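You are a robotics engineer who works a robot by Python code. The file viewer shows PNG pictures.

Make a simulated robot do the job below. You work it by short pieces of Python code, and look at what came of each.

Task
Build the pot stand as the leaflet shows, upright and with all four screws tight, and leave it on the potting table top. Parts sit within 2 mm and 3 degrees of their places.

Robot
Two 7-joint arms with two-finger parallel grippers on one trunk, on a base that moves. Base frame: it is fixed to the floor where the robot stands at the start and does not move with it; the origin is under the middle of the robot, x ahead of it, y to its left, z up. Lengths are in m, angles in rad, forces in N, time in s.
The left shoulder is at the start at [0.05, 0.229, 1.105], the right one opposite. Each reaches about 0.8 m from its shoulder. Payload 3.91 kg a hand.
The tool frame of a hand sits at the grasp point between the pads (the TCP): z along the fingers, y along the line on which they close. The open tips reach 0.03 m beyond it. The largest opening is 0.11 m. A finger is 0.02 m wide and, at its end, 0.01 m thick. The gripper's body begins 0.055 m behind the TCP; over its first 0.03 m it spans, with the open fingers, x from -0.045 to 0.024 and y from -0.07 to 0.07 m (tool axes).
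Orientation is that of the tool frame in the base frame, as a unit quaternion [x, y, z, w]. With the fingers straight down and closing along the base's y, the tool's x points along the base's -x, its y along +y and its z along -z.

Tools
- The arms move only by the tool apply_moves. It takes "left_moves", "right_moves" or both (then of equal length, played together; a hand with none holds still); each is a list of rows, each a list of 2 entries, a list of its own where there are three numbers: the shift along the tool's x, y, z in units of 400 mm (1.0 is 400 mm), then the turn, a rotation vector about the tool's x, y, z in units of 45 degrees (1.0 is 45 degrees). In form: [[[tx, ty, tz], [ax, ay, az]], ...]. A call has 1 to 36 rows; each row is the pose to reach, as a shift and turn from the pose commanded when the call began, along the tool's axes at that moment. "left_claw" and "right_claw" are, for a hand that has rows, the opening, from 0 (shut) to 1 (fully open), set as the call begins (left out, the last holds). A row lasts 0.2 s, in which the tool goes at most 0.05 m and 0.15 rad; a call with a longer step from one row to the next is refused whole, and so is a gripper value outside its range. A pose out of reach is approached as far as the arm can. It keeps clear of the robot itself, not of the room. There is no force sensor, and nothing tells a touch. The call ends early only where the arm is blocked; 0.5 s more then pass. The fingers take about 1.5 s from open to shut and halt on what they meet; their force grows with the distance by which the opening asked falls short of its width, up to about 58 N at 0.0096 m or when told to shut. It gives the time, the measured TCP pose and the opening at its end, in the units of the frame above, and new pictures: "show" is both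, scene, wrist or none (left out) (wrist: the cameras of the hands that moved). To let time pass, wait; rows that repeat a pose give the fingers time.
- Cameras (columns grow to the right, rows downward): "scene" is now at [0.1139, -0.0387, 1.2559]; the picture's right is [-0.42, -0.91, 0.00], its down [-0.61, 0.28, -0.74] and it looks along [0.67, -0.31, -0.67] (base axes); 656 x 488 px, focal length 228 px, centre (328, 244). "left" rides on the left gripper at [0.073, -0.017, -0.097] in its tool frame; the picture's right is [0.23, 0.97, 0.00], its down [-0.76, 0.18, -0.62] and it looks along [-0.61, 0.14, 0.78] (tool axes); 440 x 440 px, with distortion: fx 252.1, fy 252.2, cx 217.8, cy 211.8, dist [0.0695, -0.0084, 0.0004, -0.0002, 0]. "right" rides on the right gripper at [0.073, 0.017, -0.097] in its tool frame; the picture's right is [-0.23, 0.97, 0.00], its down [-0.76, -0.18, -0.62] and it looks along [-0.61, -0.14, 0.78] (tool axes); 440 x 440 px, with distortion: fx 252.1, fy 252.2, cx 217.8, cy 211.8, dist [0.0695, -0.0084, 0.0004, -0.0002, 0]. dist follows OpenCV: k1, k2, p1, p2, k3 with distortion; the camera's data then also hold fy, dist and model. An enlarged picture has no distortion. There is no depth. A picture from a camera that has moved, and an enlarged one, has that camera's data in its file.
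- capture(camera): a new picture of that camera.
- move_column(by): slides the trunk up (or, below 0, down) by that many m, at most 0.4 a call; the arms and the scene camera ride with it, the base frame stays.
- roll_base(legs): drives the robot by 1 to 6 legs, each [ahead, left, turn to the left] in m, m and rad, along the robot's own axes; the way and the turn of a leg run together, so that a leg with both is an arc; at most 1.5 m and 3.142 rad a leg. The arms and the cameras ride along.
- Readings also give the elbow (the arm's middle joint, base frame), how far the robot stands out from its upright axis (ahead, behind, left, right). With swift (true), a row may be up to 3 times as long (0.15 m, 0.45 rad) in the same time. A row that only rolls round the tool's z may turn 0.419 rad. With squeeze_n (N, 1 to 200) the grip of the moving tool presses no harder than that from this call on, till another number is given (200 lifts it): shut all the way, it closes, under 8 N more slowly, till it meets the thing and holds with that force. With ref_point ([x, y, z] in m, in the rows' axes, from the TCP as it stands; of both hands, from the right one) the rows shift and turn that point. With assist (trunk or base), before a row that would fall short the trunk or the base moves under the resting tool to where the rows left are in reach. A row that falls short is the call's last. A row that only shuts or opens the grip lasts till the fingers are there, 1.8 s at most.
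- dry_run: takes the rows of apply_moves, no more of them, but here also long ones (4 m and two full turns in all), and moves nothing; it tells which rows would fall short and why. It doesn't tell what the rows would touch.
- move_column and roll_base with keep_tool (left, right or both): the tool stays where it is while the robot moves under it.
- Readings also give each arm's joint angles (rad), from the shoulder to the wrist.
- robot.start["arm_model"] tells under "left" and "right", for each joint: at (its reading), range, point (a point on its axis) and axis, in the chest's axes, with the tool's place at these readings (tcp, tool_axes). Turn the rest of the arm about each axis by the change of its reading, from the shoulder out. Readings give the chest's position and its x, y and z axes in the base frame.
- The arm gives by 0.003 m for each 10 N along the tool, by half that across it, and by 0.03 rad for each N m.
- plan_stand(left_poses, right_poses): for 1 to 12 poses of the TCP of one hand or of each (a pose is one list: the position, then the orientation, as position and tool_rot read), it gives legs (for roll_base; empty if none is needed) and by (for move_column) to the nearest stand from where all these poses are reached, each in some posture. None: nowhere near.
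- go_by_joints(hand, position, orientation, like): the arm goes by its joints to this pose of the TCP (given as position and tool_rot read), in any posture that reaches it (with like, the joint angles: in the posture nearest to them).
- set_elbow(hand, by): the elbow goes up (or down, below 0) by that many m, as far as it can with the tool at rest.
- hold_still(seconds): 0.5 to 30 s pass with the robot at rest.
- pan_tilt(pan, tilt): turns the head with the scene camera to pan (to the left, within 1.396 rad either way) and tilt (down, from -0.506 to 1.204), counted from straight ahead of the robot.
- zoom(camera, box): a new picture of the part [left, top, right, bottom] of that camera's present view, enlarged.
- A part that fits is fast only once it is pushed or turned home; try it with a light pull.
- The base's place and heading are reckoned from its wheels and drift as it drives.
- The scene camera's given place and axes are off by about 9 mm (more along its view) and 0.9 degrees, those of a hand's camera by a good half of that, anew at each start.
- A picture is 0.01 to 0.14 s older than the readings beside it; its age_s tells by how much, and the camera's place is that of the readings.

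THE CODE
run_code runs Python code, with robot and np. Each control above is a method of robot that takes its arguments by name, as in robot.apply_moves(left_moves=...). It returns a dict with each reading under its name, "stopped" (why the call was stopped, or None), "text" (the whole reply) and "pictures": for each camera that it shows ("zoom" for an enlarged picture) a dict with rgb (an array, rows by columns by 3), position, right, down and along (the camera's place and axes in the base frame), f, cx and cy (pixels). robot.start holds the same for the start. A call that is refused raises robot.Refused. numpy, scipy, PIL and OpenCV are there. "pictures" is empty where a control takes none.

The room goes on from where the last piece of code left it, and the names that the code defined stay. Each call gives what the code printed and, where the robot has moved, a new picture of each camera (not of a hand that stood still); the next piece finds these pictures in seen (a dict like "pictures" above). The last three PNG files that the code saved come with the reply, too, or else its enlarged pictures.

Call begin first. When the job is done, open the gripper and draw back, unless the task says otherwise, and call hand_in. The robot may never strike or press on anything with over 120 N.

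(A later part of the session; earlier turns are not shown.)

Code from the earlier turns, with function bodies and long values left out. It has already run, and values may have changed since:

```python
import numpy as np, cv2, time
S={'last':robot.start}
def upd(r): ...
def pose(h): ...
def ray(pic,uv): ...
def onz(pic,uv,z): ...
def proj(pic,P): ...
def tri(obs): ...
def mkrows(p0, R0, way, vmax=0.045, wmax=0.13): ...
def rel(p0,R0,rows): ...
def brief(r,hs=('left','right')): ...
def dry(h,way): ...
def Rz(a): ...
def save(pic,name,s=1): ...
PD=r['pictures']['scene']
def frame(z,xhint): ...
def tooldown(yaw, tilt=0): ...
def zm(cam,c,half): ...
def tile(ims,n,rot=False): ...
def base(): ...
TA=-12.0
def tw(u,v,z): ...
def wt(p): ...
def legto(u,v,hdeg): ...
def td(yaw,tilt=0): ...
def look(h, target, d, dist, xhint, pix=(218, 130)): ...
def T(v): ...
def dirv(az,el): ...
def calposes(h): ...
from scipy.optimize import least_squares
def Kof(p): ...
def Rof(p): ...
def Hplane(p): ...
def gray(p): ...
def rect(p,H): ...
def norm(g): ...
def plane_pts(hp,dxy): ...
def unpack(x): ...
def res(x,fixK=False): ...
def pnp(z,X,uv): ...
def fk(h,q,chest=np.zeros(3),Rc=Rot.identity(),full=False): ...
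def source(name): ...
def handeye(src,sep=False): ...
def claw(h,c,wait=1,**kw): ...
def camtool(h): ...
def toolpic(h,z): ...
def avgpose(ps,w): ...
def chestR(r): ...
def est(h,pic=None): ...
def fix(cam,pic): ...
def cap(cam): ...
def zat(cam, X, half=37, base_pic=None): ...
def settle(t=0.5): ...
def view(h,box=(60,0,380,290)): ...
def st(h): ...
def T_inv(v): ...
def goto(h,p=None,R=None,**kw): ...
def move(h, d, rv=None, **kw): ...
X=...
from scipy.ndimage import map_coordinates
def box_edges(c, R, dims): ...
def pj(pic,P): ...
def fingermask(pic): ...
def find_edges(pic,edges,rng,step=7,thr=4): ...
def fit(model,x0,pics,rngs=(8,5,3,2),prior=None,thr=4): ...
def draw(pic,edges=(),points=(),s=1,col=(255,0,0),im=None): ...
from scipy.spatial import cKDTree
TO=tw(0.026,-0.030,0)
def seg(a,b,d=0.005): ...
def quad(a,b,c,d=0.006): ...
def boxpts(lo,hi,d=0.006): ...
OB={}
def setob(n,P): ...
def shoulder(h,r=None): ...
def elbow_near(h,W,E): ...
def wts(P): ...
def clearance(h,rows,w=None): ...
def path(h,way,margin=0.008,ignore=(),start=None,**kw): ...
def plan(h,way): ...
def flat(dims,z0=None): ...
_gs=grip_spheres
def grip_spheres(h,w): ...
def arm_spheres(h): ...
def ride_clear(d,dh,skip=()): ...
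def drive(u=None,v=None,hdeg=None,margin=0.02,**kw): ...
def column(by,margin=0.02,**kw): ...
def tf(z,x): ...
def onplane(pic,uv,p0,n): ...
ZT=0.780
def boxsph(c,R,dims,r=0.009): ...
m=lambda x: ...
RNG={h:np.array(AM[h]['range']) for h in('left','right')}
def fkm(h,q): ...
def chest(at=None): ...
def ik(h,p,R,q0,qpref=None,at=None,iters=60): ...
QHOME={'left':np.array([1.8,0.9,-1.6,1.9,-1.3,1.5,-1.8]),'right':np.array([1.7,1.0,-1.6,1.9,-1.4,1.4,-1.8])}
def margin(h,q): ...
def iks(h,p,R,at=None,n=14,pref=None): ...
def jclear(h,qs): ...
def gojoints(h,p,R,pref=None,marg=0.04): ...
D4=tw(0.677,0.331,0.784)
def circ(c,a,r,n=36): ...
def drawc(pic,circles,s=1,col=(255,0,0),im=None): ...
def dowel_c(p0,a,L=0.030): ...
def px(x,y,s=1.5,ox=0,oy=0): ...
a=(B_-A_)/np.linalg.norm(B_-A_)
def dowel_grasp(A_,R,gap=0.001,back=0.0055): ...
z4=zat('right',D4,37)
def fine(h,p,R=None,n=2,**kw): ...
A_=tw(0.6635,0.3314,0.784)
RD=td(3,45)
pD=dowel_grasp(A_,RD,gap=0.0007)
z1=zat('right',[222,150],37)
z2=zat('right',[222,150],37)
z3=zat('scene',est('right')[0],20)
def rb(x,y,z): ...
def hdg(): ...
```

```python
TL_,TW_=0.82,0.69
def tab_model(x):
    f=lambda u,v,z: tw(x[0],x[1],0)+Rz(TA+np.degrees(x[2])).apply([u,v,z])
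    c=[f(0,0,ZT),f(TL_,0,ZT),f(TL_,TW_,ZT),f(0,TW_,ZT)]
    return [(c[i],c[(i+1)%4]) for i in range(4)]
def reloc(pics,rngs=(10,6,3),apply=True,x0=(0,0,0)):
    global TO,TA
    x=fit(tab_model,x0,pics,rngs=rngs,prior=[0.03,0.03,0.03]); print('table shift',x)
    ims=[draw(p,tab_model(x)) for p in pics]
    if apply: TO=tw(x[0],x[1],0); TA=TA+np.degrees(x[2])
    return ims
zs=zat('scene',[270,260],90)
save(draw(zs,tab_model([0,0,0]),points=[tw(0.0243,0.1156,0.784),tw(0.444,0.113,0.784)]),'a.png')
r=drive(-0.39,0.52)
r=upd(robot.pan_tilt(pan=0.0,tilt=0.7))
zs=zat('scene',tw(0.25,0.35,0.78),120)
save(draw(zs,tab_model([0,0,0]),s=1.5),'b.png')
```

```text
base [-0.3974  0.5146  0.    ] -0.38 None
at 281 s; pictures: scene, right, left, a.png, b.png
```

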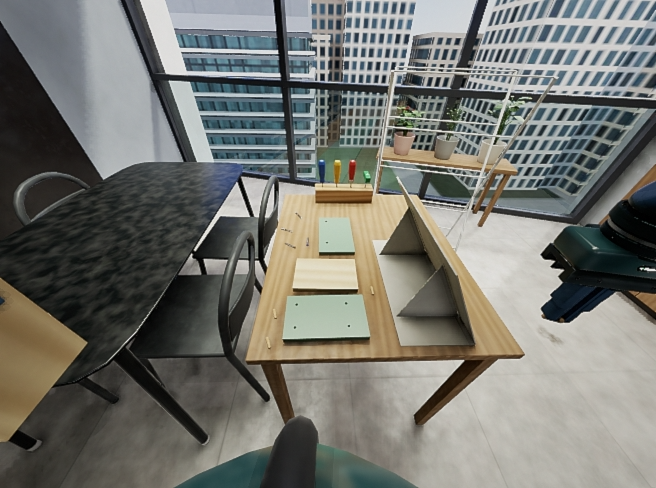

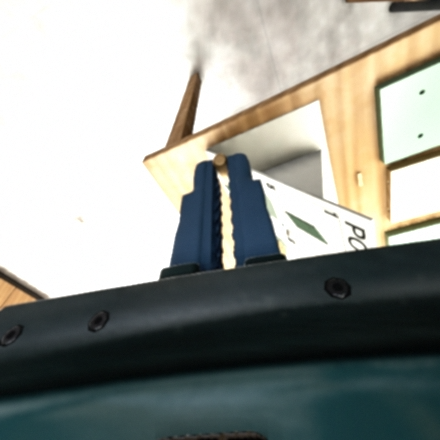

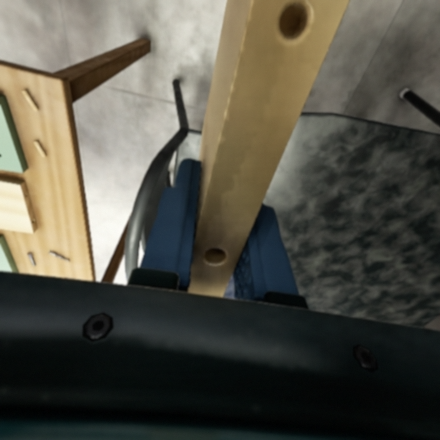

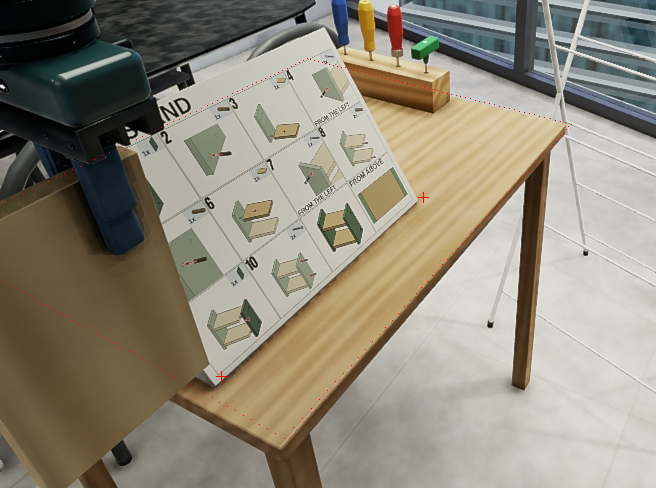

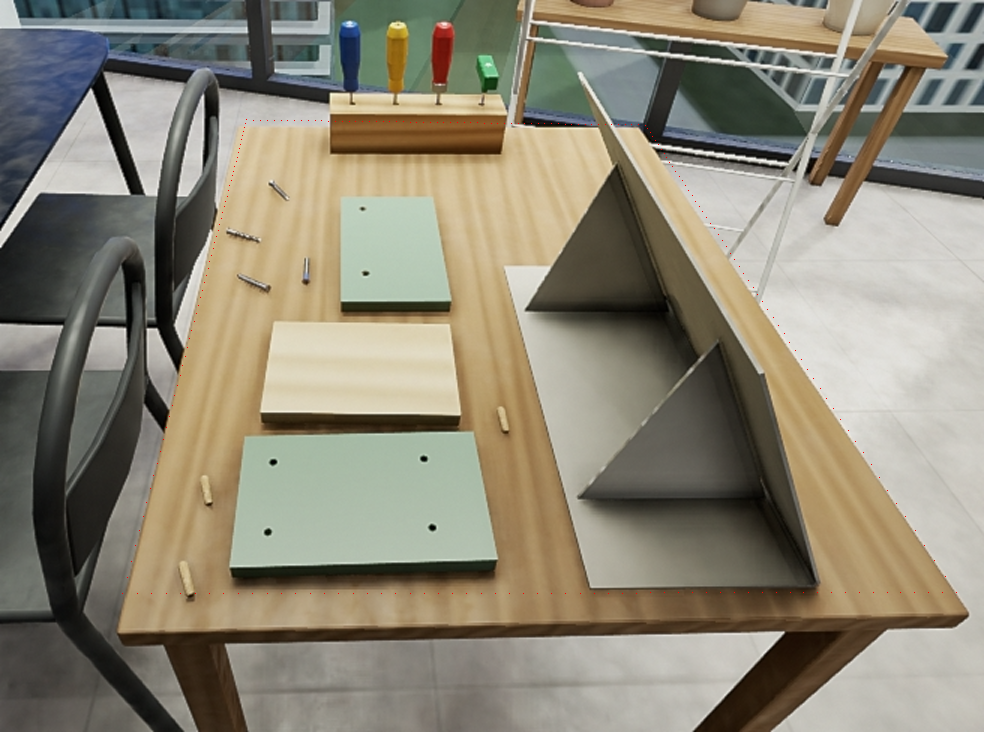

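```python
print(wt(onz(zs,px(117,632),ZT)),wt(onz(zs,px(969,614),ZT)),wt(onz(zs,px(244,127),ZT)),wt(onz(zs,px(640,127),ZT)))
ims=reloc([zs],rngs=(8,4,2),x0=(-0.02,0,-0.01)); print(TO,TA)
SD=np.array([0.22,0.13,0.018])
for n,c in [('A',[(246,436),(474,432),(496,562),(231,567)]),('S1',[(273,322),(450,324),(460,415),(261,413)]),('B',[(342,197),(433,197),(450,303),(341,302)]),('Aholes',[(273,462),(268,532),(424,459),(432,527)]),('Bholes',[(362,208),(365,272)])]:
    print(n,[wt(onz(zs,px(*q),0.798))[:2].round(4).tolist() for q in c])
for q in [(186,580),(207,490),(503,419),(306,270),(254,283),(243,236),(278,190),(590,587),(505,266)]: print(wt(onz(zs,px(*q),0.784)))
Ps=cap('scene')
print('chair',wt(tri([(Ps,(250,232)),(fix('scene',PD),(215,231))])[0]),wt(tri([(Ps,(274,176)),(fix('scene',PD),(246,184))])[0]),wt(onz(Ps,(267,400),0)))
save(ims[0],'a.png',1.5)
```

```text
[-0.0303  0.6863  0.78  ] [-0.0181  0.001   0.78  ] [0.793  0.6909 0.78  ] [0.8109 0.0111 0.78  ]
n 186 med px 0.29
table shift [-0.0184 -0.      0.0177]
[ 0.3792 -0.551   0.    ] -10.98545641573876
A [[0.1721, 0.6028], [0.1738, 0.3832], [0.0422, 0.3842], [0.042, 0.6013]]
S1 [[0.3293, 0.589], [0.3244, 0.3886], [0.1946, 0.3941], [0.1997, 0.591]]
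B [[0.5838, 0.5111], [0.584, 0.3818], [0.3598, 0.3843], [0.3625, 0.5122]]
Aholes [[0.1424, 0.5749], [0.0723, 0.5738], [0.1436, 0.4346], [0.0745, 0.4339]]
Bholes [[0.5564, 0.4834], [0.4174, 0.4827]]
[0.0388 0.6391 0.784 ]
[0.1229 0.6344 0.784 ]
[0.2002 0.3481 0.784 ]
[0.4386 0.5567 0.784 ]
[0.4137 0.6197 0.784 ]
[0.5107 0.6438 0.784 ]
[0.6234 0.605  0.784 ]
[0.0266 0.3069 0.784 ]
[0.4455 0.3017 0.784 ]
chair [0.4588 0.7829 0.8085] [1.0079 0.769  0.7967] [0.1361 0.7754 0.    ]
at 281 s; pictures: a.png
```

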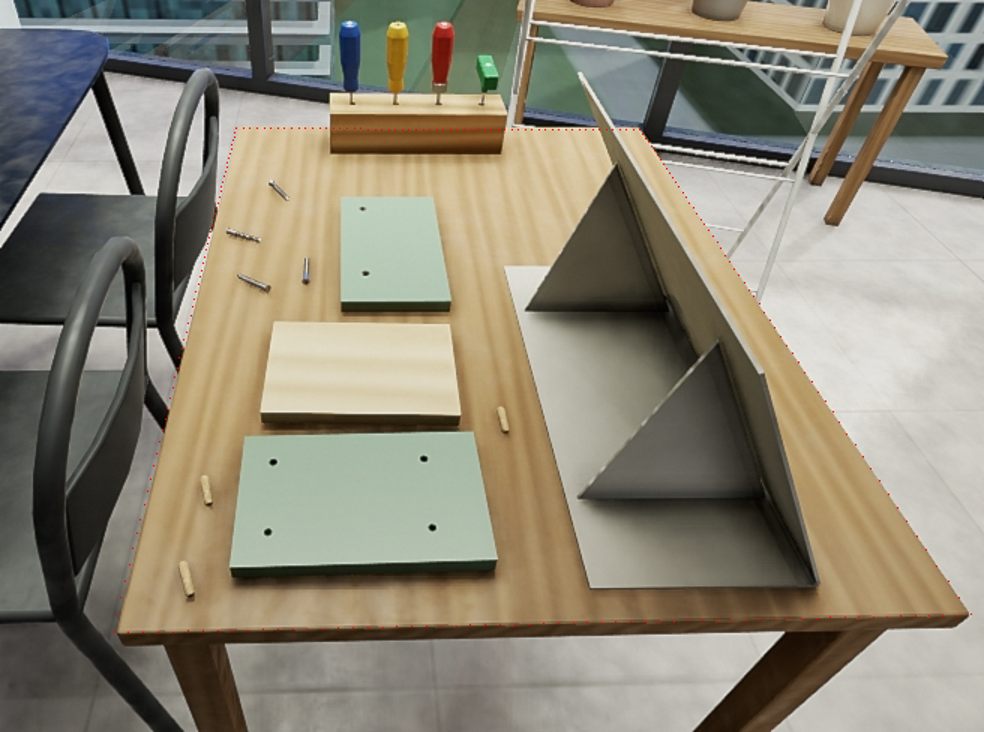

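```python
TW_=0.683
setob('chair',np.concatenate([boxpts([0.10,0.735,0.45],[0.56,0.80,0.90],0.015),boxpts([0.66,0.735,0.45],[1.12,0.80,0.90],0.015)]))
del OB['door']; setob('door',quad([-0.78,-1.5,0.5],[-0.78,0.0,0.5],[-0.78,-1.5,1.6],0.03))
r=path('right',[(tw(-0.06,0.40,1.08),td(0,0)),(tw(0.12,0.53,0.95),td(0,0))]); settle()
V=[view('right',(60,0,380,260))]
HA=[tw(0.1424,0.5749,0.798),tw(0.0723,0.5738,0.798),tw(0.1436,0.4346,0.798),tw(0.0745,0.4339,0.798)]
Z1=[zat('right',q,37) for q in HA]
save(V[0],'a.png',1.5); save(tile(Z1,4),'b.png')
```

```text
right uvz [0.1196 0.5308 0.9512] z [-0.003 -0.    -1.   ] y [ 0.  1. -0.] w 0.0063 q [ 1.61  0.12 -1.75  1.31 -1.49  1.41 -1.98] elb [-0.02  0.27  1.19]
at 284 s; pictures: scene, right, a.png, b.png
```

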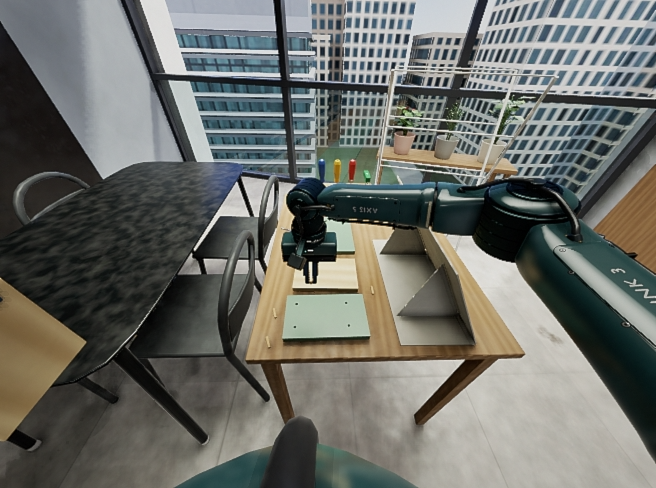

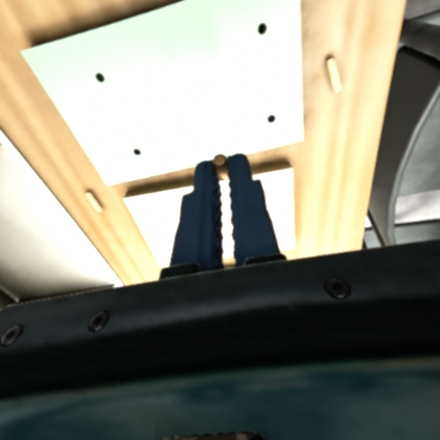

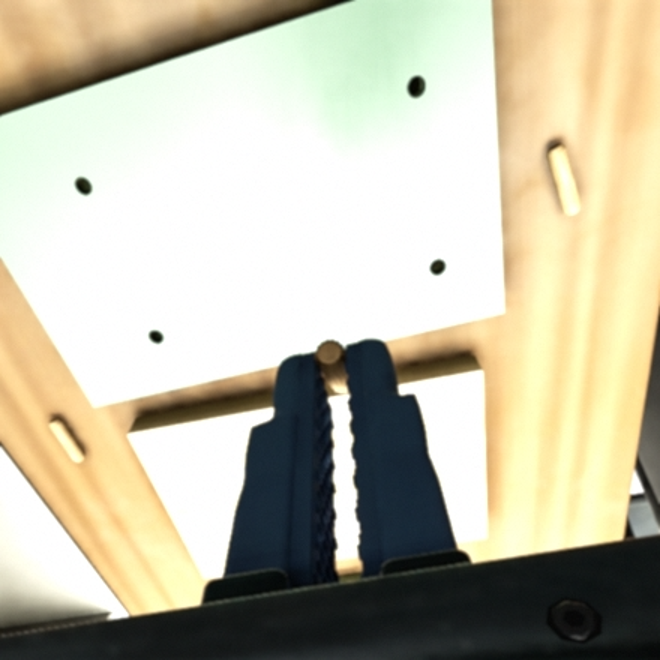

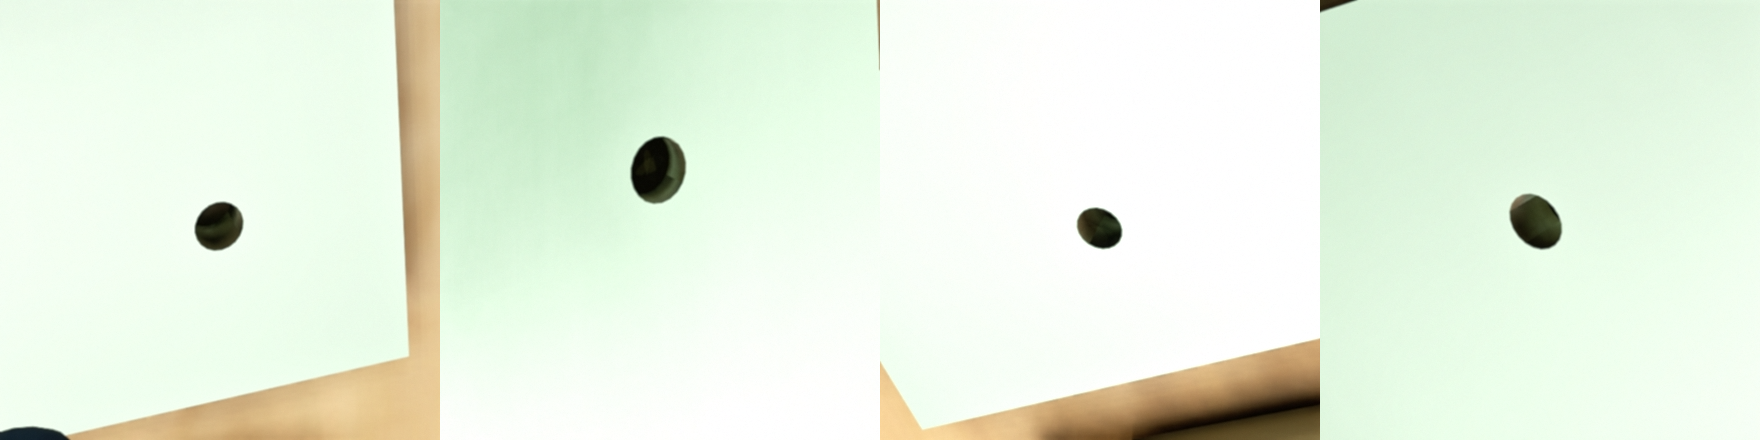

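```python
def hole(pic,X,n=(0,0,1),rmax=0.007,frac=0.5):
    # rectify onto the plane through X, find the dark disc
    n=np.array(n,float);M=frame(n,T([1,0,0]) if abs(n@T([1,0,0]))<0.9 else [0,0,1]).as_matrix();s=0.00005;N=int(rmax*1.6/s)
    g=np.arange(-N,N+1)*s;P=X+g[None,:,None]*M[:,0]+g[:,None,None]*M[:,1];uv=pj(pic,P.reshape(-1,3))
    im=pic['rgb'].astype(np.float32).mean(2);G=map_coordinates(im,[uv[:,1],uv[:,0]],order=1,mode='nearest').reshape(len(g),len(g))
    hi=np.percentile(G,70);lo=np.percentile(G,3);m=(G<lo+(hi-lo)*frac).astype(np.uint8)
    cs,_=cv2.findContours(m,cv2.RETR_EXTERNAL,cv2.CHAIN_APPROX_NONE)
    cs=[c[:,0].astype(float) for c in cs if cv2.contourArea(c)>600]
    c=min(cs,key=lambda c:np.linalg.norm(c.mean(0)-N));c=(c-N)*s
    f=lambda x:np.linalg.norm(c-x[:2],axis=1)-x[2]
    x0=np.r_[c.mean(0),0.004];so=least_squares(f,x0,loss='cauchy',f_scale=0.0001,x_scale=1e-3);x=so.x
    return X+x[0]*M[:,0]+x[1]*M[:,1],2*x[2],np.median(np.abs(so.fun))
for z,q in zip(Z1,HA):
    c,d,e=hole(z,q); print(wt(c),round(d*1e3,2),round(e*1e3,2))
r=goto('right',tw(0.19,0.56,0.87),td(0,-20)); settle()
Z2=[zat('right',q,37) for q in HA[:1]]
for z,q in zip(Z2,HA):
    c,d,e=hole(z,q); print(wt(c),round(d*1e3,2),round(e*1e3,2))
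r=goto('right',tw(0.12,0.56,0.87),td(0,-20)); settle()
Z2+=[zat('right',q,37) for q in HA[1:2]]
c,d,e=hole(Z2[1],HA[1]); print(wt(c),round(d*1e3,2),round(e*1e3,2))
save(tile([np.clip(255*(z['rgb']/255.)**0.5,0,255).astype(np.uint8) for z in Z2],2),'b.png',1.5)
```

```text
[0.1431 0.5741 0.798 ] 7.65 0.01
[0.0729 0.5734 0.798 ] 7.12 0.02
[0.1446 0.4338 0.798 ] 7.59 0.01
[0.0745 0.4331 0.798 ] 7.13 0.02
Traceback (most recent call last):
  File "code67", line 15, in <module>
    r=goto('right',tw(0.19,0.56,0.87),td(0,-20)); settle()
  File "code36", line 30, in goto
    return path(h,[(p0 if p is None else p, R0 if R is None else R)],**kw)
  File "code41", line 47, in path
    r=_path0(h,way,start=(p0,R0),**kw)
  File "code36", line 9, in path
    if 'every row is in reach' not in t: raise RuntimeError(t)
                                         ^^^^^^^^^^^^^^^^^^^^^
RuntimeError: right hand would fall short: row 3 (row 3: the arm is stretched; short by 0.034 m and 0.105 rad; no clear posture reaches the last pose from here; it does with the base 0.071 m ahead and 0.071 to the left; it does with the tool turned by [0.279, -0.436, -0.122] rad about the base axes; with assist the robot looks for a place from which the rows are in reach)
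at 284 s; pictures: scene
```

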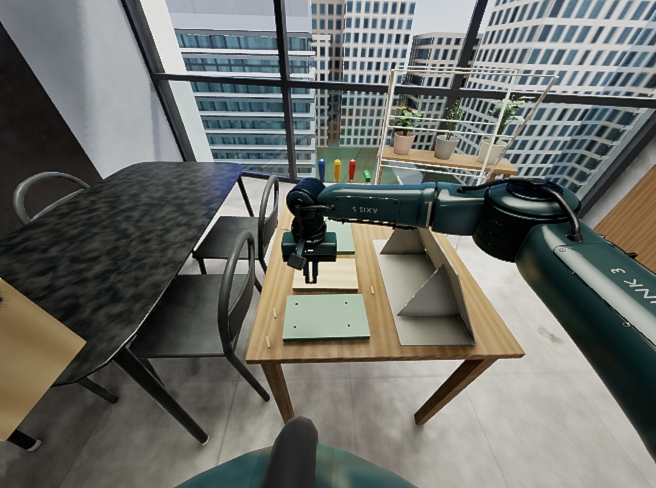

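```python
r=drive(-0.32,0.57)
RI=td(-135,-45)
aT=np.array([-1,0,1])/np.sqrt(2); upT=np.array([-1,0,-1])/np.sqrt(2)
d0=np.array([0.01,0,0.03])+upT*0.0028-aT*0.0055   # rear end centre, tool frame
print(T_inv(RI.apply(aT)))
H1=tw(0.1431,0.5741,0.798)
def tcp_for(pt_tool,X,R): return X-R.apply(pt_tool)
pI=tcp_for(d0+aT*0.03,H1+[0,0,0.05],RI)
way=[(tw(0.12,0.55,0.95),td(-70,0)),(tw(0.11,0.54,0.93),td(-135,-20)),(pI,RI)]
plan('right',way); r=path('right',way); settle()
z1=zat('right',[222,150],37); z0=view('right',(60,0,380,260))
p,R=z1['tcp']
zs=zat('scene',p+R.apply(d0+aT*0.015),20)
dc=dowel_c(p+R.apply(d0),R.apply(aT))
save(tile([drawc(z1,dc,1.5),drawc(zs,dc,1.5)],2),'a.png')
```

```text
base [-0.3221  0.5692  0.    ] -1.56 None
[ 0. -0. -1.]
every row is in reach {'leaflet': (0.052, 'arm')}
clear {'leaflet': (0.052, 'arm')}
right uvz [0.1252 0.5589 0.888 ] z [ 0.499  0.505 -0.704] y [ 0.712 -0.702  0.001] w 0.0063 q [ 1.26  0.59 -1.78  1.98 -2.63  0.77  1.  ] elb [-0.02  0.18  1.1 ]
at 291 s; pictures: scene, right, left, a.png
```

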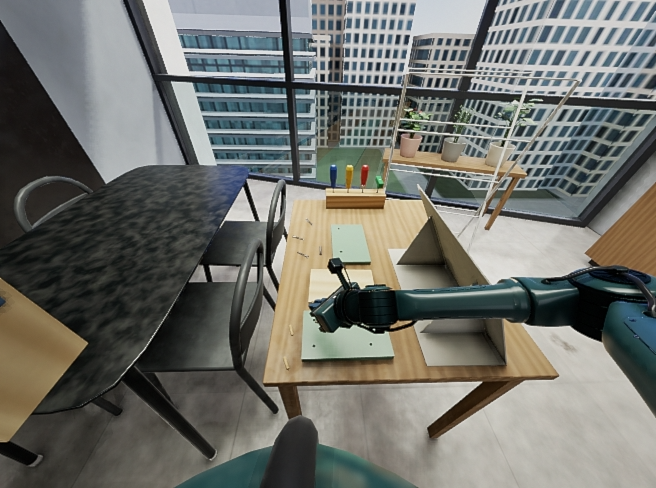

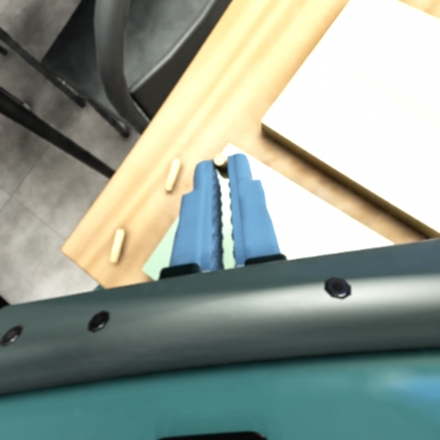

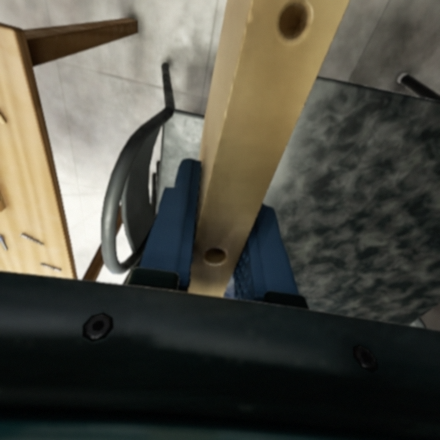

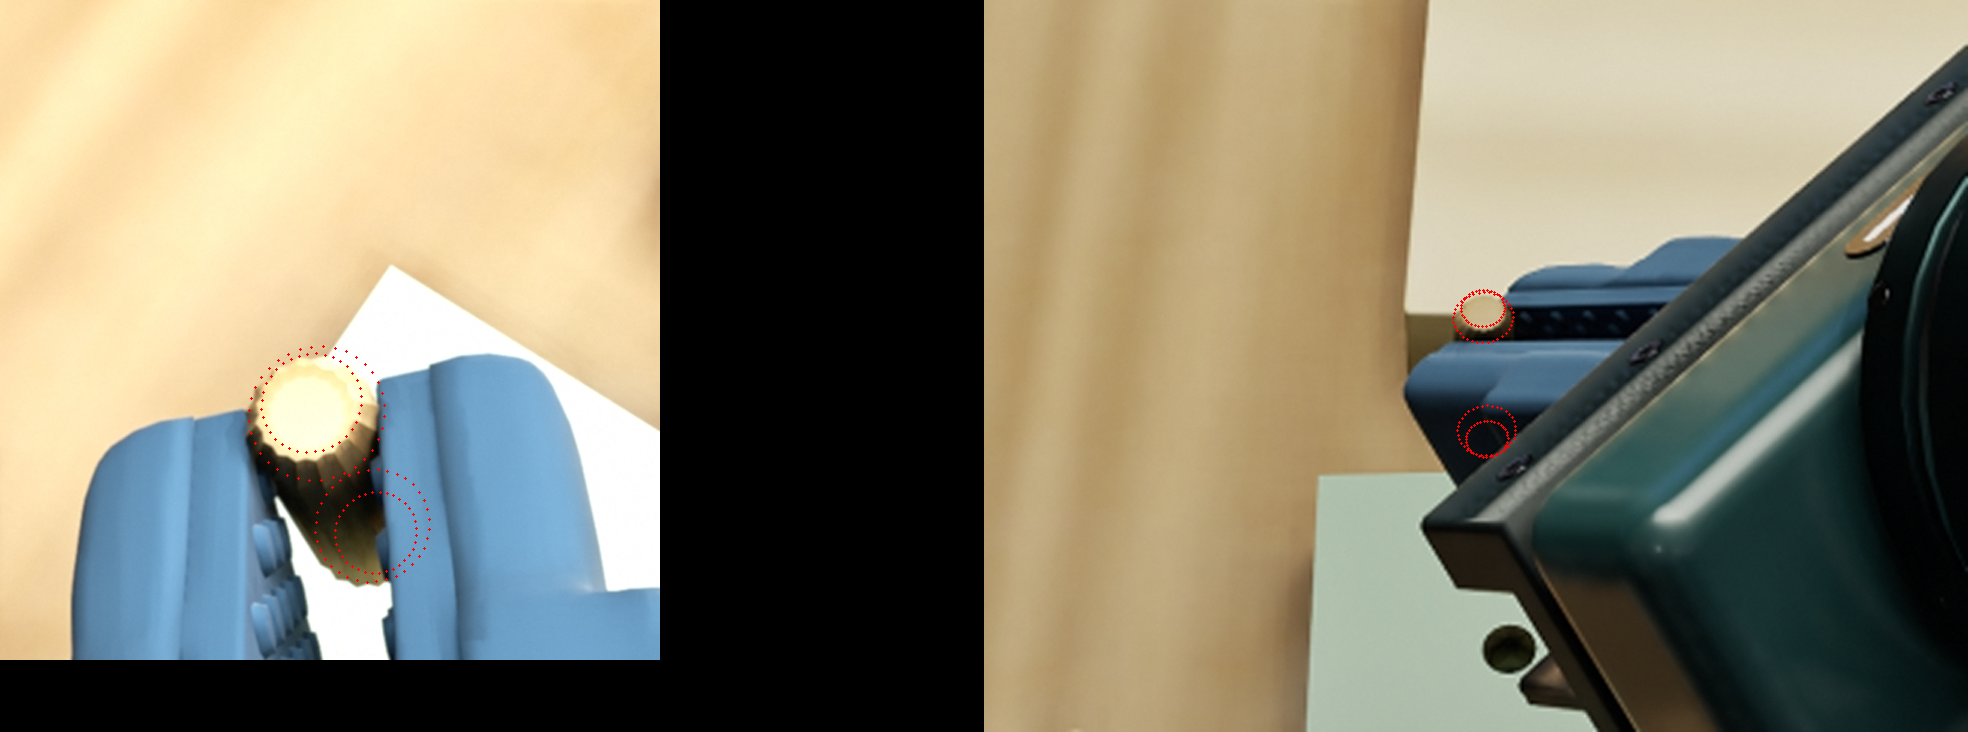

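```python
def in_tool(z,uv,ax,val):
    # point on the pixel's ray, in tool frame, whose coordinate along ax equals val
    p,R=z['tcp'];o,d=ray(z,uv);o=R.inv().apply(o-p);d=R.inv().apply(d)
    return o+d*(val-o@ax)/(d@ax)
r0=in_tool(z1,px(307,409),aT,d0@aT); r1=in_tool(z1,px(369,535),aT,d0@aT+0.03)
print(d0*1e3,r0*1e3,(d0+aT*.03)*1e3,r1*1e3)
Hs=[]
for dd in ([-0.022,-0.022,-0.02],[0.028,-0.028,0.0]):
    move('right',dd); settle()
    z=zat('right',H1,37); c,d,e=hole(z,H1,rmax=0.009); print(wt(c),d,e); Hs.append((z,c))
print(tri([(z,proj(z,c)) for z,c in Hs]))
c,d,e=hole(zs,H1,rmax=0.008); print('scene',wt(c),d)
save(tile([drawc(z,[(c,[0,0,1],0.004)],1.5) for z,c in Hs],2),'a.png')
```

```text
[11.9092  0.     24.131 ] [11.6767 -0.2945 23.8985] [-9.304   0.     45.3442] [-9.362  -0.4918 45.2862]
Traceback (most recent call last):
  File "code69", line 9, in <module>
    move('right',dd); settle()
    ~~~~^^^^^^^^^^^^
  File "code36", line 34, in move
    return path(h,[(p0+T(d),R0 if rv is None else Rot.from_rotvec(T(rv))*R0)],**kw)
  File "code41", line 45, in path
    if bad: raise RuntimeError('clearance '+str(c))
            ^^^^^^^^^^^^^^^^^^^^^^^^^^^^^^^^^^^^^^^
RuntimeError: clearance {'leaflet': (-0.006, 'arm')}
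at 291 s; pictures: none, as the robot has not moved
```

```python
RI=td(-165,-45)
pI=tcp_for(r1,H1+[0,0,0.05],RI)
r=goto('right',pI,RI)
r=upd(robot.set_elbow(hand='right',by=0.08)); st('right')
Hs=[]
for dd in ([-0.03,-0.008,-0.02],[0.02,-0.03,0.0]):
    move('right',dd); settle()
    z=zat('right',H1,37); c,d,e=hole(z,H1,rmax=0.009); print(wt(c),d,e); Hs.append((z,c))
X,e=tri([(z,proj(z,c)) for z,c in Hs]); print(wt(X),e)
save(tile([drawc(z,[(c,[0,0,1],0.004)],1.5) for z,c in Hs],2),'a.png')
```

```text
Traceback (most recent call last):
  File "code70", line 3, in <module>
    r=goto('right',pI,RI)
  File "code36", line 30, in goto
    return path(h,[(p0 if p is None else p, R0 if R is None else R)],**kw)
  File "code41", line 45, in path
    if bad: raise RuntimeError('clearance '+str(c))
            ^^^^^^^^^^^^^^^^^^^^^^^^^^^^^^^^^^^^^^^
RuntimeError: clearance {'leaflet': (-0.015, 'arm')}
at 291 s; pictures: none, as the robot has not moved
```

```python
print(ride_clear([0,0,0],0))
r=upd(robot.set_elbow(hand='right',by=0.12)); st('right'); print(r['text'].split('\n')[-1]); print(ride_clear([0,0,0],0))
zs2=zat('scene',tw(0.15,0.25,0.85),90)
save(draw(zs2,tab_model([0,0,0]),points=[tw(0.0266,0.3069,0.784),tw(0.4455,0.3017,0.784),tw(0.0243,0.2669,1.0444),tw(0.0243,0.1156,0.786)],s=1.5),'a.png')
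```

```text
{'leaflet': (-0.009, 'right')}
right uvz [0.1262 0.5556 0.8861] z [ 0.495  0.505 -0.707] y [ 0.712 -0.703 -0.004] w 0.0063 q [ 1.7   0.4  -2.3   1.98 -2.86  0.59  1.65] elb [0.01 0.23 1.21]
head pan, tilt: [0.0, 0.7]
{'leaflet': (0.055, 'right'), 'table': (0.06, 'right')}
at 292 s; pictures: scene, a.png
```

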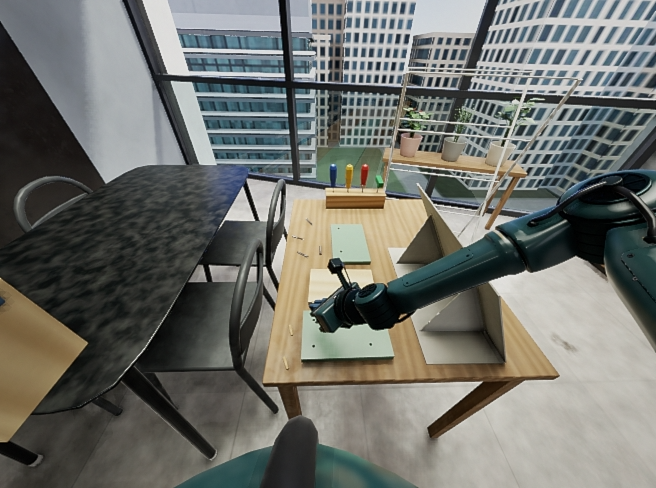

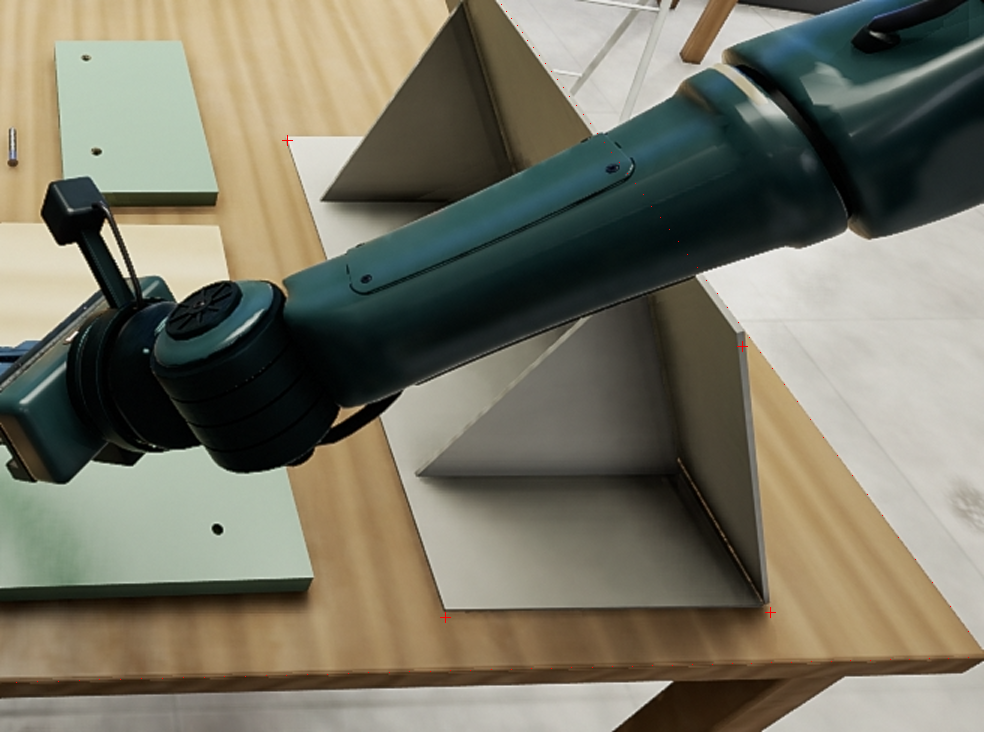

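```python
print(wt(onz(zs2,px(445,609),0.784)),wt(onz(zs2,px(287,137),0.784)))
def dls_chain(h,rows,q=None,at=None):
    c,Rc=chest(at);q=np.array(S['last'][h+'_joint angles'] if q is None else q,float);out=[];lo,hi=RNG[h].T
    for p,R in rows:
        pt=Rc.inv().apply(p-c);Rt=(Rc.inv()*R).as_matrix()
        for it in range(4):
            pp,Rm,P,A=fkm(h,q);e=np.r_[pt-pp,cv2.Rodrigues(Rt@Rm.T)[0].ravel()*0.3]
            J=np.r_[np.cross(A,pp-P).T,A.T*0.3];q=np.clip(q+J.T@np.linalg.solve(J@J.T+1e-5*np.eye(6),e),lo,hi)
        out.append(q.copy())
    return out
qs=dls_chain('right',mkrows(*fk('right',[1.61,0.12,-1.75,1.31,-1.49,1.41,-1.98],*chest()),[(tw(0.12,0.55,0.95),td(-70,0)),(tw(0.11,0.54,0.93),td(-135,-20)),(tw(0.1252,0.5589,0.888),td(-135,-45))]),q=[1.61,0.12,-1.75,1.31,-1.49,1.41,-1.98])
print(qs[-1].round(2),wt(chest()[0]+chest()[1].apply(fkm('right',qs[-1])[2][3])),'actual [1.26 0.59 -1.78 1.98 -2.63 0.77 1.0] elb [-0.02 0.18 1.1]')
```

```text
[0.031  0.3052 0.784 ] [0.4498 0.3003 0.784 ]
[ 1.3   0.58 -1.81  1.98 -2.63  0.78  1.04] [-0.0208  0.1795  1.1054] actual [1.26 0.59 -1.78 1.98 -2.63 0.77 1.0] elb [-0.02 0.18 1.1]
at 292 s; pictures: none, as the robot has not moved
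```

```python
def clearance(h,rows,w=None,q=None,at=None,verbose=False):
    w=max(S['last'][h+'_grip_width'],w or 0); G=grip_spheres(h,w); best={}; c,Rc=chest(at)
    qs=dls_chain(h,rows,q,at)
    for (p,R),q in zip(rows,qs):
        Pj=c+Rc.apply(fkm(h,q)[2]);A=np.concatenate([seg(Pj[5],Pj[3],0.03)[1:],seg(Pj[3],Pj[1],0.04)])
        P=wts(np.concatenate([p+R.apply(G[:,:3]),A,[Pj[3]]]));rad=np.r_[G[:,3],np.full(len(A),0.05),0.068]
        for n,t in OB.items():
            d=t.query(P)[0]-rad;k=d.argmin()
            if d[k]<best.get(n,(9,))[0]: best[n]=(round(float(d[k]),3),'finger' if k<22 else 'hand' if k<48 else 'held' if k<len(G) else 'arm')
        qq=np.maximum(np.maximum([0,0,0.745]-P,P-[0.82,0.683,ZT]),0);d=np.linalg.norm(qq,axis=1)-rad;d[:22]=9;d[48:len(G)]=9;k=d.argmin()
        if d[k]<best.get('table',(9,))[0]: best['table']=(round(float(d[k]),3),'hand' if k<len(G) else 'arm')
    if verbose: print('  end q',qs[-1].round(2),'min margin',round(min(margin(h,q) for q in qs),2),'elb',wt(Pj[3]).round(2))
    return {n:v for n,v in best.items() if v[0]<0.06}
def plan(h,way):
    p0,R0=est(h); rows=mkrows(p0,R0,way,0.045,0.13);k=int(np.ceil(len(rows)/35));sub=rows[k-1::k]+[rows[-1]]
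    print(robot.dry_run(**{h+'_moves':rel(p0,R0,sub)})['text'][:260],clearance(h,mkrows(p0,R0,way,0.015,0.1),verbose=True))
print(len(_gs('right',0.01)))
OB['leaflet']=cKDTree(np.concatenate([OB['leaflet'].data,OB['leaflet'].data+[0.005,0,0]]))
RI=td(-150,-45)
pI=tcp_for(r1,H1+[0,0,0.05],RI)
plan('right',[(pI,RI),(tcp_for(r1,H1+[0,0,-0.01],RI),RI)])
```

```text
44
  end q [ 1.47  0.3  -2.24  1.89 -2.86  0.89  1.83] min margin 0.0 elb [0.02 0.25 1.14]
right hand would fall short: row 5, 6 (row 5: joint 5 at its end (1 is at the shoulder); short by 0.012 m and 0.017 rad; another posture of the arm reaches the last pose; with assist the robot looks for a place from which the rows are in reach) {'leaflet': (0.019, 'arm'), 'table': (0.059, 'hand')}
at 292 s; pictures: scene
```

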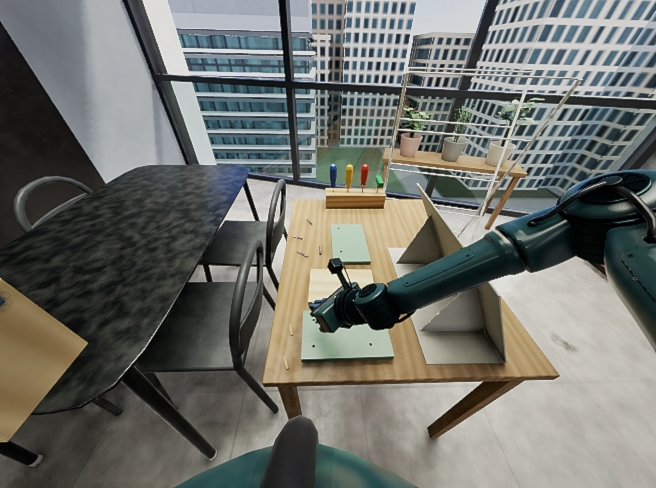

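```python
import inspect
def clearance(h,rows,w=None,q=None,at=None,verbose=False):
    w=max(S['last'][h+'_grip_width'],w or 0); G=grip_spheres(h,w); best={}; c,Rc=chest(at)
    qs=dls_chain(h,rows,q,at)
    for (p,R),q in zip(rows,qs):
        Pj=c+Rc.apply(fkm(h,q)[2]);A=np.concatenate([seg(Pj[5],Pj[3],0.03)[1:],seg(Pj[3],Pj[1],0.04)])
        P=wts(np.concatenate([p+R.apply(G[:,:3]),A,[Pj[3]]]));rad=np.r_[G[:,3],np.full(len(A),0.05),0.068]
        for n,t in OB.items():
            d=t.query(P)[0]-rad;k=d.argmin()
            if d[k]<best.get(n,(9,))[0]: best[n]=(round(float(d[k]),3),'finger' if k<22 else 'hand' if k<44 else 'held' if k<len(G) else 'arm')
        qq=np.maximum(np.maximum([0,0,0.745]-P,P-[0.82,0.683,ZT]),0);d=np.linalg.norm(qq,axis=1)-rad;d[:22]=9;d[44:len(G)]=9;k=d.argmin()
        if d[k]<best.get('table',(9,))[0]: best['table']=(round(float(d[k]),3),'hand' if k<len(G) else 'arm')
    if verbose: print('  end q',qs[-1].round(2),'min margin',round(min(margin(h,q) for q in qs),2),'elb',wt(Pj[3]).round(2))
    return {n:v for n,v in best.items() if v[0]<0.06}
def test(h,p,R,at=None,pref=None):
    pref=QHOME[h] if pref is None else pref
    q,e=ik(h,p,R,pref,pref,at); 
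    return q.round(2),'err %.3f'%e,'m %.2f'%margin(h,q),clearance(h,[(p,R)],q=q,at=at)
for at in [(-0.32,0.57,0,1.27),(-0.30,0.68,0,1.25),(-0.30,0.68,-15,1.25)]:
    for yaw in (-90,-120,-180,-225):
        R=td(yaw,-45); print(at,yaw,*test('right',tcp_for(r1,H1+[0,0,-0.01],R),R,at,[1.6,0.6,-1.8,1.6,-1.8,1.0,np.radians(-yaw)-2.0]))
```

```text
(-0.32, 0.57, 0, 1.27) -90 [ 0.87  0.46 -1.46  1.23 -1.31  0.71 -1.23] err 0.000 m 0.86 {'leaflet': (-0.027, 'arm'), 'table': (0.059, 'hand')}
(-0.32, 0.57, 0, 1.27) -120 [ 0.86  0.55 -1.62  1.55 -2.39  0.39  0.23] err 0.000 m 0.47 {'leaflet': (-0.005, 'arm'), 'table': (0.059, 'hand')}
(-0.32, 0.57, 0, 1.27) -180 [ 1.23  0.04 -2.27  1.56 -2.81  1.25  2.21] err 0.000 m 0.05 {'table': (0.059, 'hand')}
(-0.32, 0.57, 0, 1.27) -225 [ 1.09 -0.26 -2.1   1.02 -2.39  1.58  2.43] err 0.000 m 0.14 {'chair': (0.028, 'hand'), 'table': (0.059, 'hand')}
(-0.3, 0.68, 0, 1.25) -90 [ 0.85  0.76 -1.44  1.41 -1.17  0.76 -1.39] err 0.000 m 1.10 {'leaflet': (-0.003, 'arm'), 'table': (0.059, 'hand')}
(-0.3, 0.68, 0, 1.25) -120 [ 0.98  0.87 -1.78  1.73 -2.15  0.23  0.03] err 0.000 m 0.71 {'leaflet': (0.013, 'arm'), 'table': (0.059, 'hand')}
(-0.3, 0.68, 0, 1.25) -180 [ 1.4   0.27 -2.47  1.89 -2.86  1.25  2.38] err 0.031 m 0.00 {'table': (0.059, 'hand')}
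(-0.3, 0.68, 0, 1.25) -225 [ 1.26  0.06 -2.21  1.54 -2.37  1.6   2.63] err 0.000 m 0.35 {'chair': (0.028, 'hand'), 'table': (0.059, 'hand')}
(-0.3, 0.68, -15, 1.25) -90 [ 0.92  0.38 -1.42  1.11 -1.23  0.96 -1.47] err 0.000 m 0.78 {'leaflet': (0.032, 'arm'), 'table': (0.059, 'hand')}
(-0.3, 0.68, -15, 1.25) -120 [ 1.04  0.54 -1.78  1.5  -1.65  0.34 -0.5 ] err 0.000 m 0.79 {'leaflet': (0.04, 'arm'), 'table': (0.059, 'hand')}
(-0.3, 0.68, -15, 1.25) -180 [ 1.34  0.09 -2.35  1.7  -2.86  1.11  2.15] err 0.020 m 0.00 {'table': (0.059, 'hand')}
(-0.3, 0.68, -15, 1.25) -225 [ 1.18 -0.17 -2.14  1.31 -2.47  1.55  2.39] err 0.000 m 0.23 {'chair': (0.028, 'hand'), 'table': (0.059, 'hand')}
at 292 s; pictures: none, as the robot has not moved
```

```python
r=column(0.08)
RI=td(-212,-45)
way=[(tw(0.10,0.55,0.97),td(-150,-10)),(tw(0.10,0.57,0.95),td(-205,-15)),(tcp_for(r1,H1+[0,0,0.05],RI),RI)]
plan('right',way+[(tcp_for(r1,H1+[0,0,-0.01],RI),RI)])
r=path('right',way)
Hs=[]
for dd in ([-0.028,0.018,-0.02],[-0.01,-0.035,0.0]):
    move('right',dd); settle()
    z=zat('right',H1,37); c,d,e=hole(z,H1,rmax=0.009); print(wt(c),d,e); Hs.append((z,c))
X,e=tri([(z,proj(z,c)) for z,c in Hs]); print(wt(X),e)
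save(tile([drawc(z,[(c,[0,0,1],0.004)],1.5) for z,c in Hs],2),'a.png')
```

```text
chest 1.2584 None {'leaflet': (0.055, 'right'), 'table': (0.06, 'right')}
  end q [ 1.4  -0.4  -2.54  1.24 -2.05  1.27  2.58] min margin 0.0 elb [0.   0.46 1.19]
every row is in reach {'chair': (0.048, 'hand'), 'table': (0.059, 'hand')}
clear {'chair': (0.055, 'hand')}
right uvz [0.1206 0.5862 0.8877] z [ 0.601 -0.38  -0.703] y [-0.531 -0.848  0.004] w 0.0063 q [ 1.45 -0.26 -2.28  1.42 -2.18  1.48  2.5 ] elb [0.02 0.43 1.21]
clear {'chair': (0.049, 'hand')}
right uvz [0.0933 0.6051 0.8678] z [ 0.597 -0.382 -0.706] y [-0.535 -0.845  0.005] w 0.0063 q [ 1.31 -0.27 -2.21  1.38 -2.28  1.58  2.49] elb [0.01 0.43 1.17]
[0.1434 0.5748 0.798 ] 0.0076596423305691766 1.2078268106097221e-05
clear {'chair': (0.059, 'hand')}
right uvz [0.0815 0.5687 0.8682] z [ 0.599 -0.381 -0.705] y [-0.534 -0.846  0.004] w 0.0063 q [ 1.3  -0.15 -2.19  1.54 -2.36  1.63  2.53] elb [0.01 0.4  1.17]
[0.143 0.574 0.798] 0.007691442583581632 1.283629216730425e-05
[0.1452 0.5741 0.7932] [0.0001, 0.0001]
at 301 s; pictures: scene, right, left, a.png
```

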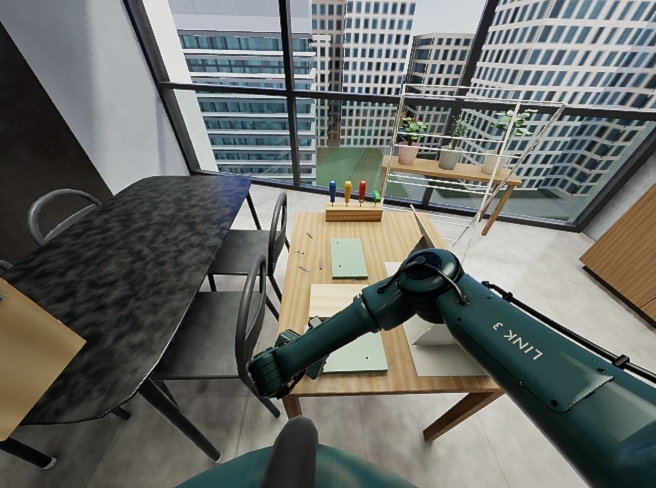

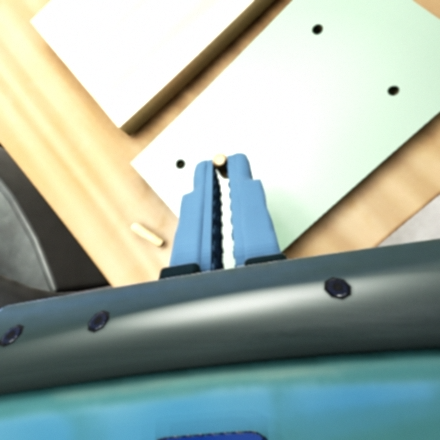

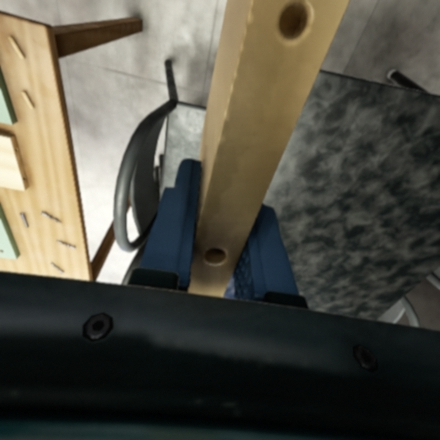

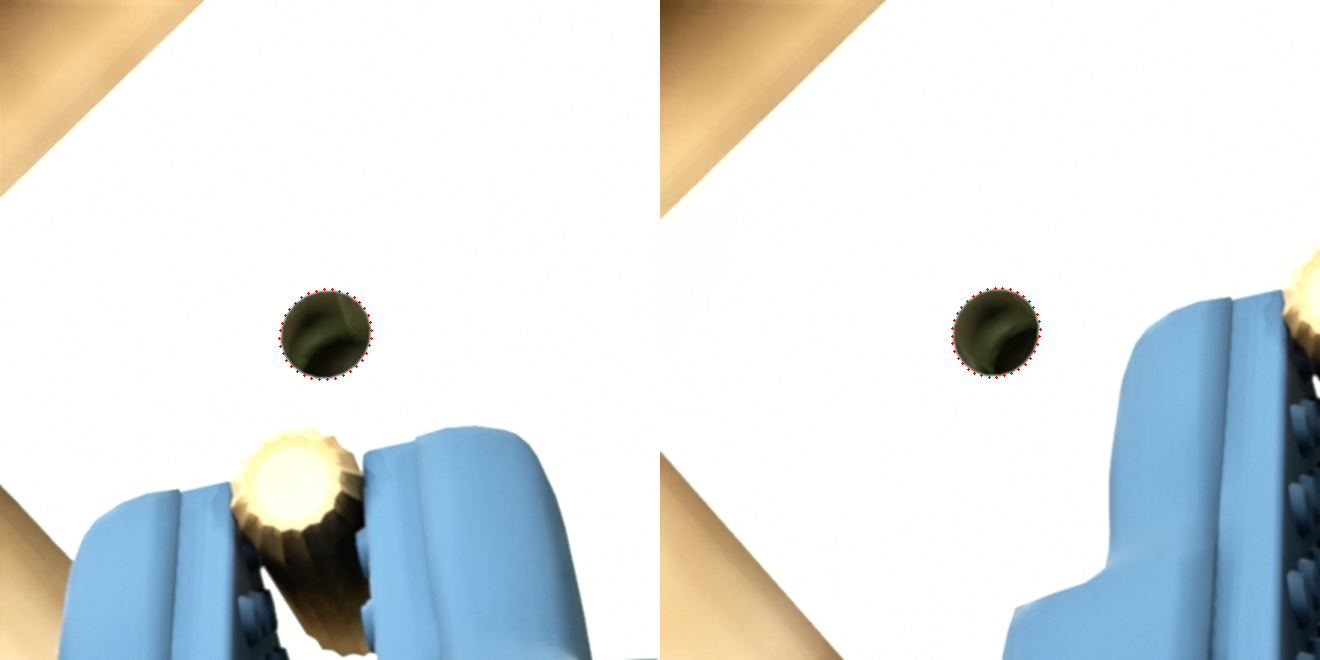

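```python
H1=tw(0.1432,0.5744,0.798)
def estp(h):
    return fix(h,robot.capture(camera=h)['pictures'][h])['tcp']
def tip(h,pt): p,R=estp(h); return p+R.apply(pt)
def steps(h,pt,d,n,lim=0.004,verbose=True):
    t0=tip(h,pt);d=np.array(d,float);out=None
    for i in range(n):
        move(h,d,quiet=True,hold=1,check=False,margin=-1); t=tip(h,pt); dev=T_inv(t-t0)-d*(i+1)
        if verbose: print(i,wt(t),'dev mm',(dev*1e3).round(1))
        if np.linalg.norm(dev)>lim: break
    return dev
fine('right',tcp_for(r1,H1+[0,0,0.012],RI),RI)
for k in range(2):
    e=H1+[0,0,0.004]-tip('right',r1); print(e*1e3); move('right',T_inv(e),quiet=True,hold=1)
print(wt(tip('right',r1)))
dev=steps('right',r1,[0,0,-0.0015],9,lim=0.003)
z1=zat('right',[222,160],37); save(z1,'a.png',1.5)
```

```text
right uvz [0.1223 0.5876 0.8496] z [ 0.6   -0.372 -0.708] y [-0.529 -0.849 -0.003] w 0.0063 q [ 1.26 -0.21 -2.19  1.31 -2.38  1.52  2.42] elb [0.01 0.41 1.16]
[-0.6152 -0.0675 -9.0549]
[ 0.2169 -0.4877  1.1427]
[0.1429 0.5742 0.8014]
0 [0.1436 0.5737 0.8006] dev mm [ 0.7 -0.5  0.8]
1 [0.1434 0.5738 0.7985] dev mm [ 0.5 -0.4  0.1]
2 [0.1428 0.5739 0.7974] dev mm [-0.2 -0.3  0.5]
3 [0.1439 0.5739 0.7956] dev mm [ 1.  -0.3  0.2]
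4 [0.1436 0.5744 0.7951] dev mm [0.6 0.1 1.3]
5 [0.1439 0.5749 0.7942] dev mm [1.  0.7 1.8]
6 [0.1436 0.5743 0.7932] dev mm [0.6 0.1 2.4]
7 [0.1441 0.5745 0.792 ] dev mm [1.2 0.3 2.7]
8 [0.1447 0.5736 0.7923] dev mm [ 1.7 -0.6  4.4]
at 309 s; pictures: scene, right, a.png
```

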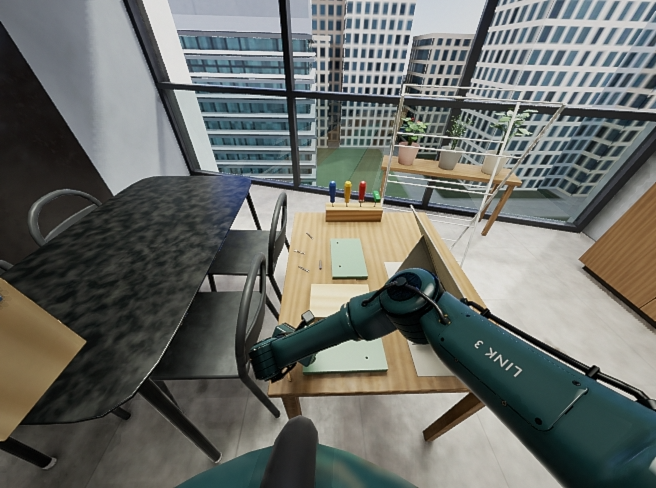

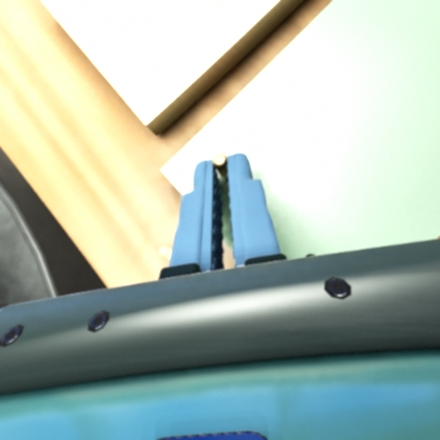

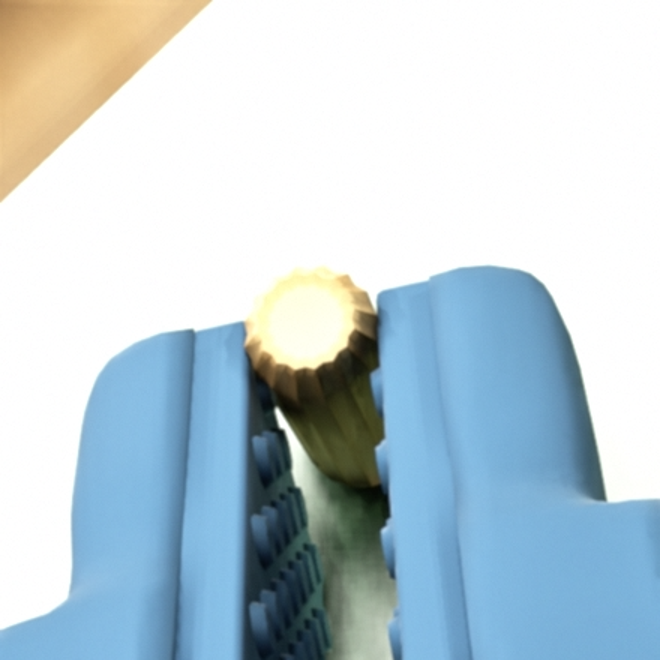

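```python
dev=steps('right',r1,[0,0,-0.0015],2,lim=0.003)
move('right',[0,0,0.004],quiet=True,hold=1,margin=-1); print(wt(tip('right',r1)))
r=claw('right',0.2); 
p,R=est('right'); goto('right',p+R.apply([0,0,-0.03])+[0,0,0.015],R,vmax=0.01); settle()
z1=zat('right',H1+[0,0,0.01],37); 
save(drawc(z1,dowel_c(H1+[0,0,0.023],np.array([0,0,-1.]))+[(H1,[0,0,1],0.004)],1.5),'a.png')
```

```text
0 [0.1443 0.5738 0.7912] dev mm [-0.3  0.2  0.5]
1 [0.1445 0.5739 0.7904] dev mm [-0.1  0.3  1.1]
[0.1448 0.5737 0.7899]
clear {'chair': (0.046, 'hand')}
right uvz [0.1043 0.5989 0.863 ] z [ 0.598 -0.375 -0.708] y [-0.528 -0.849  0.003] w 0.022 q [ 1.27 -0.22 -2.16  1.37 -2.36  1.59  2.44] elb [0.01 0.42 1.16]
at 313 s; pictures: scene, right, a.png
```

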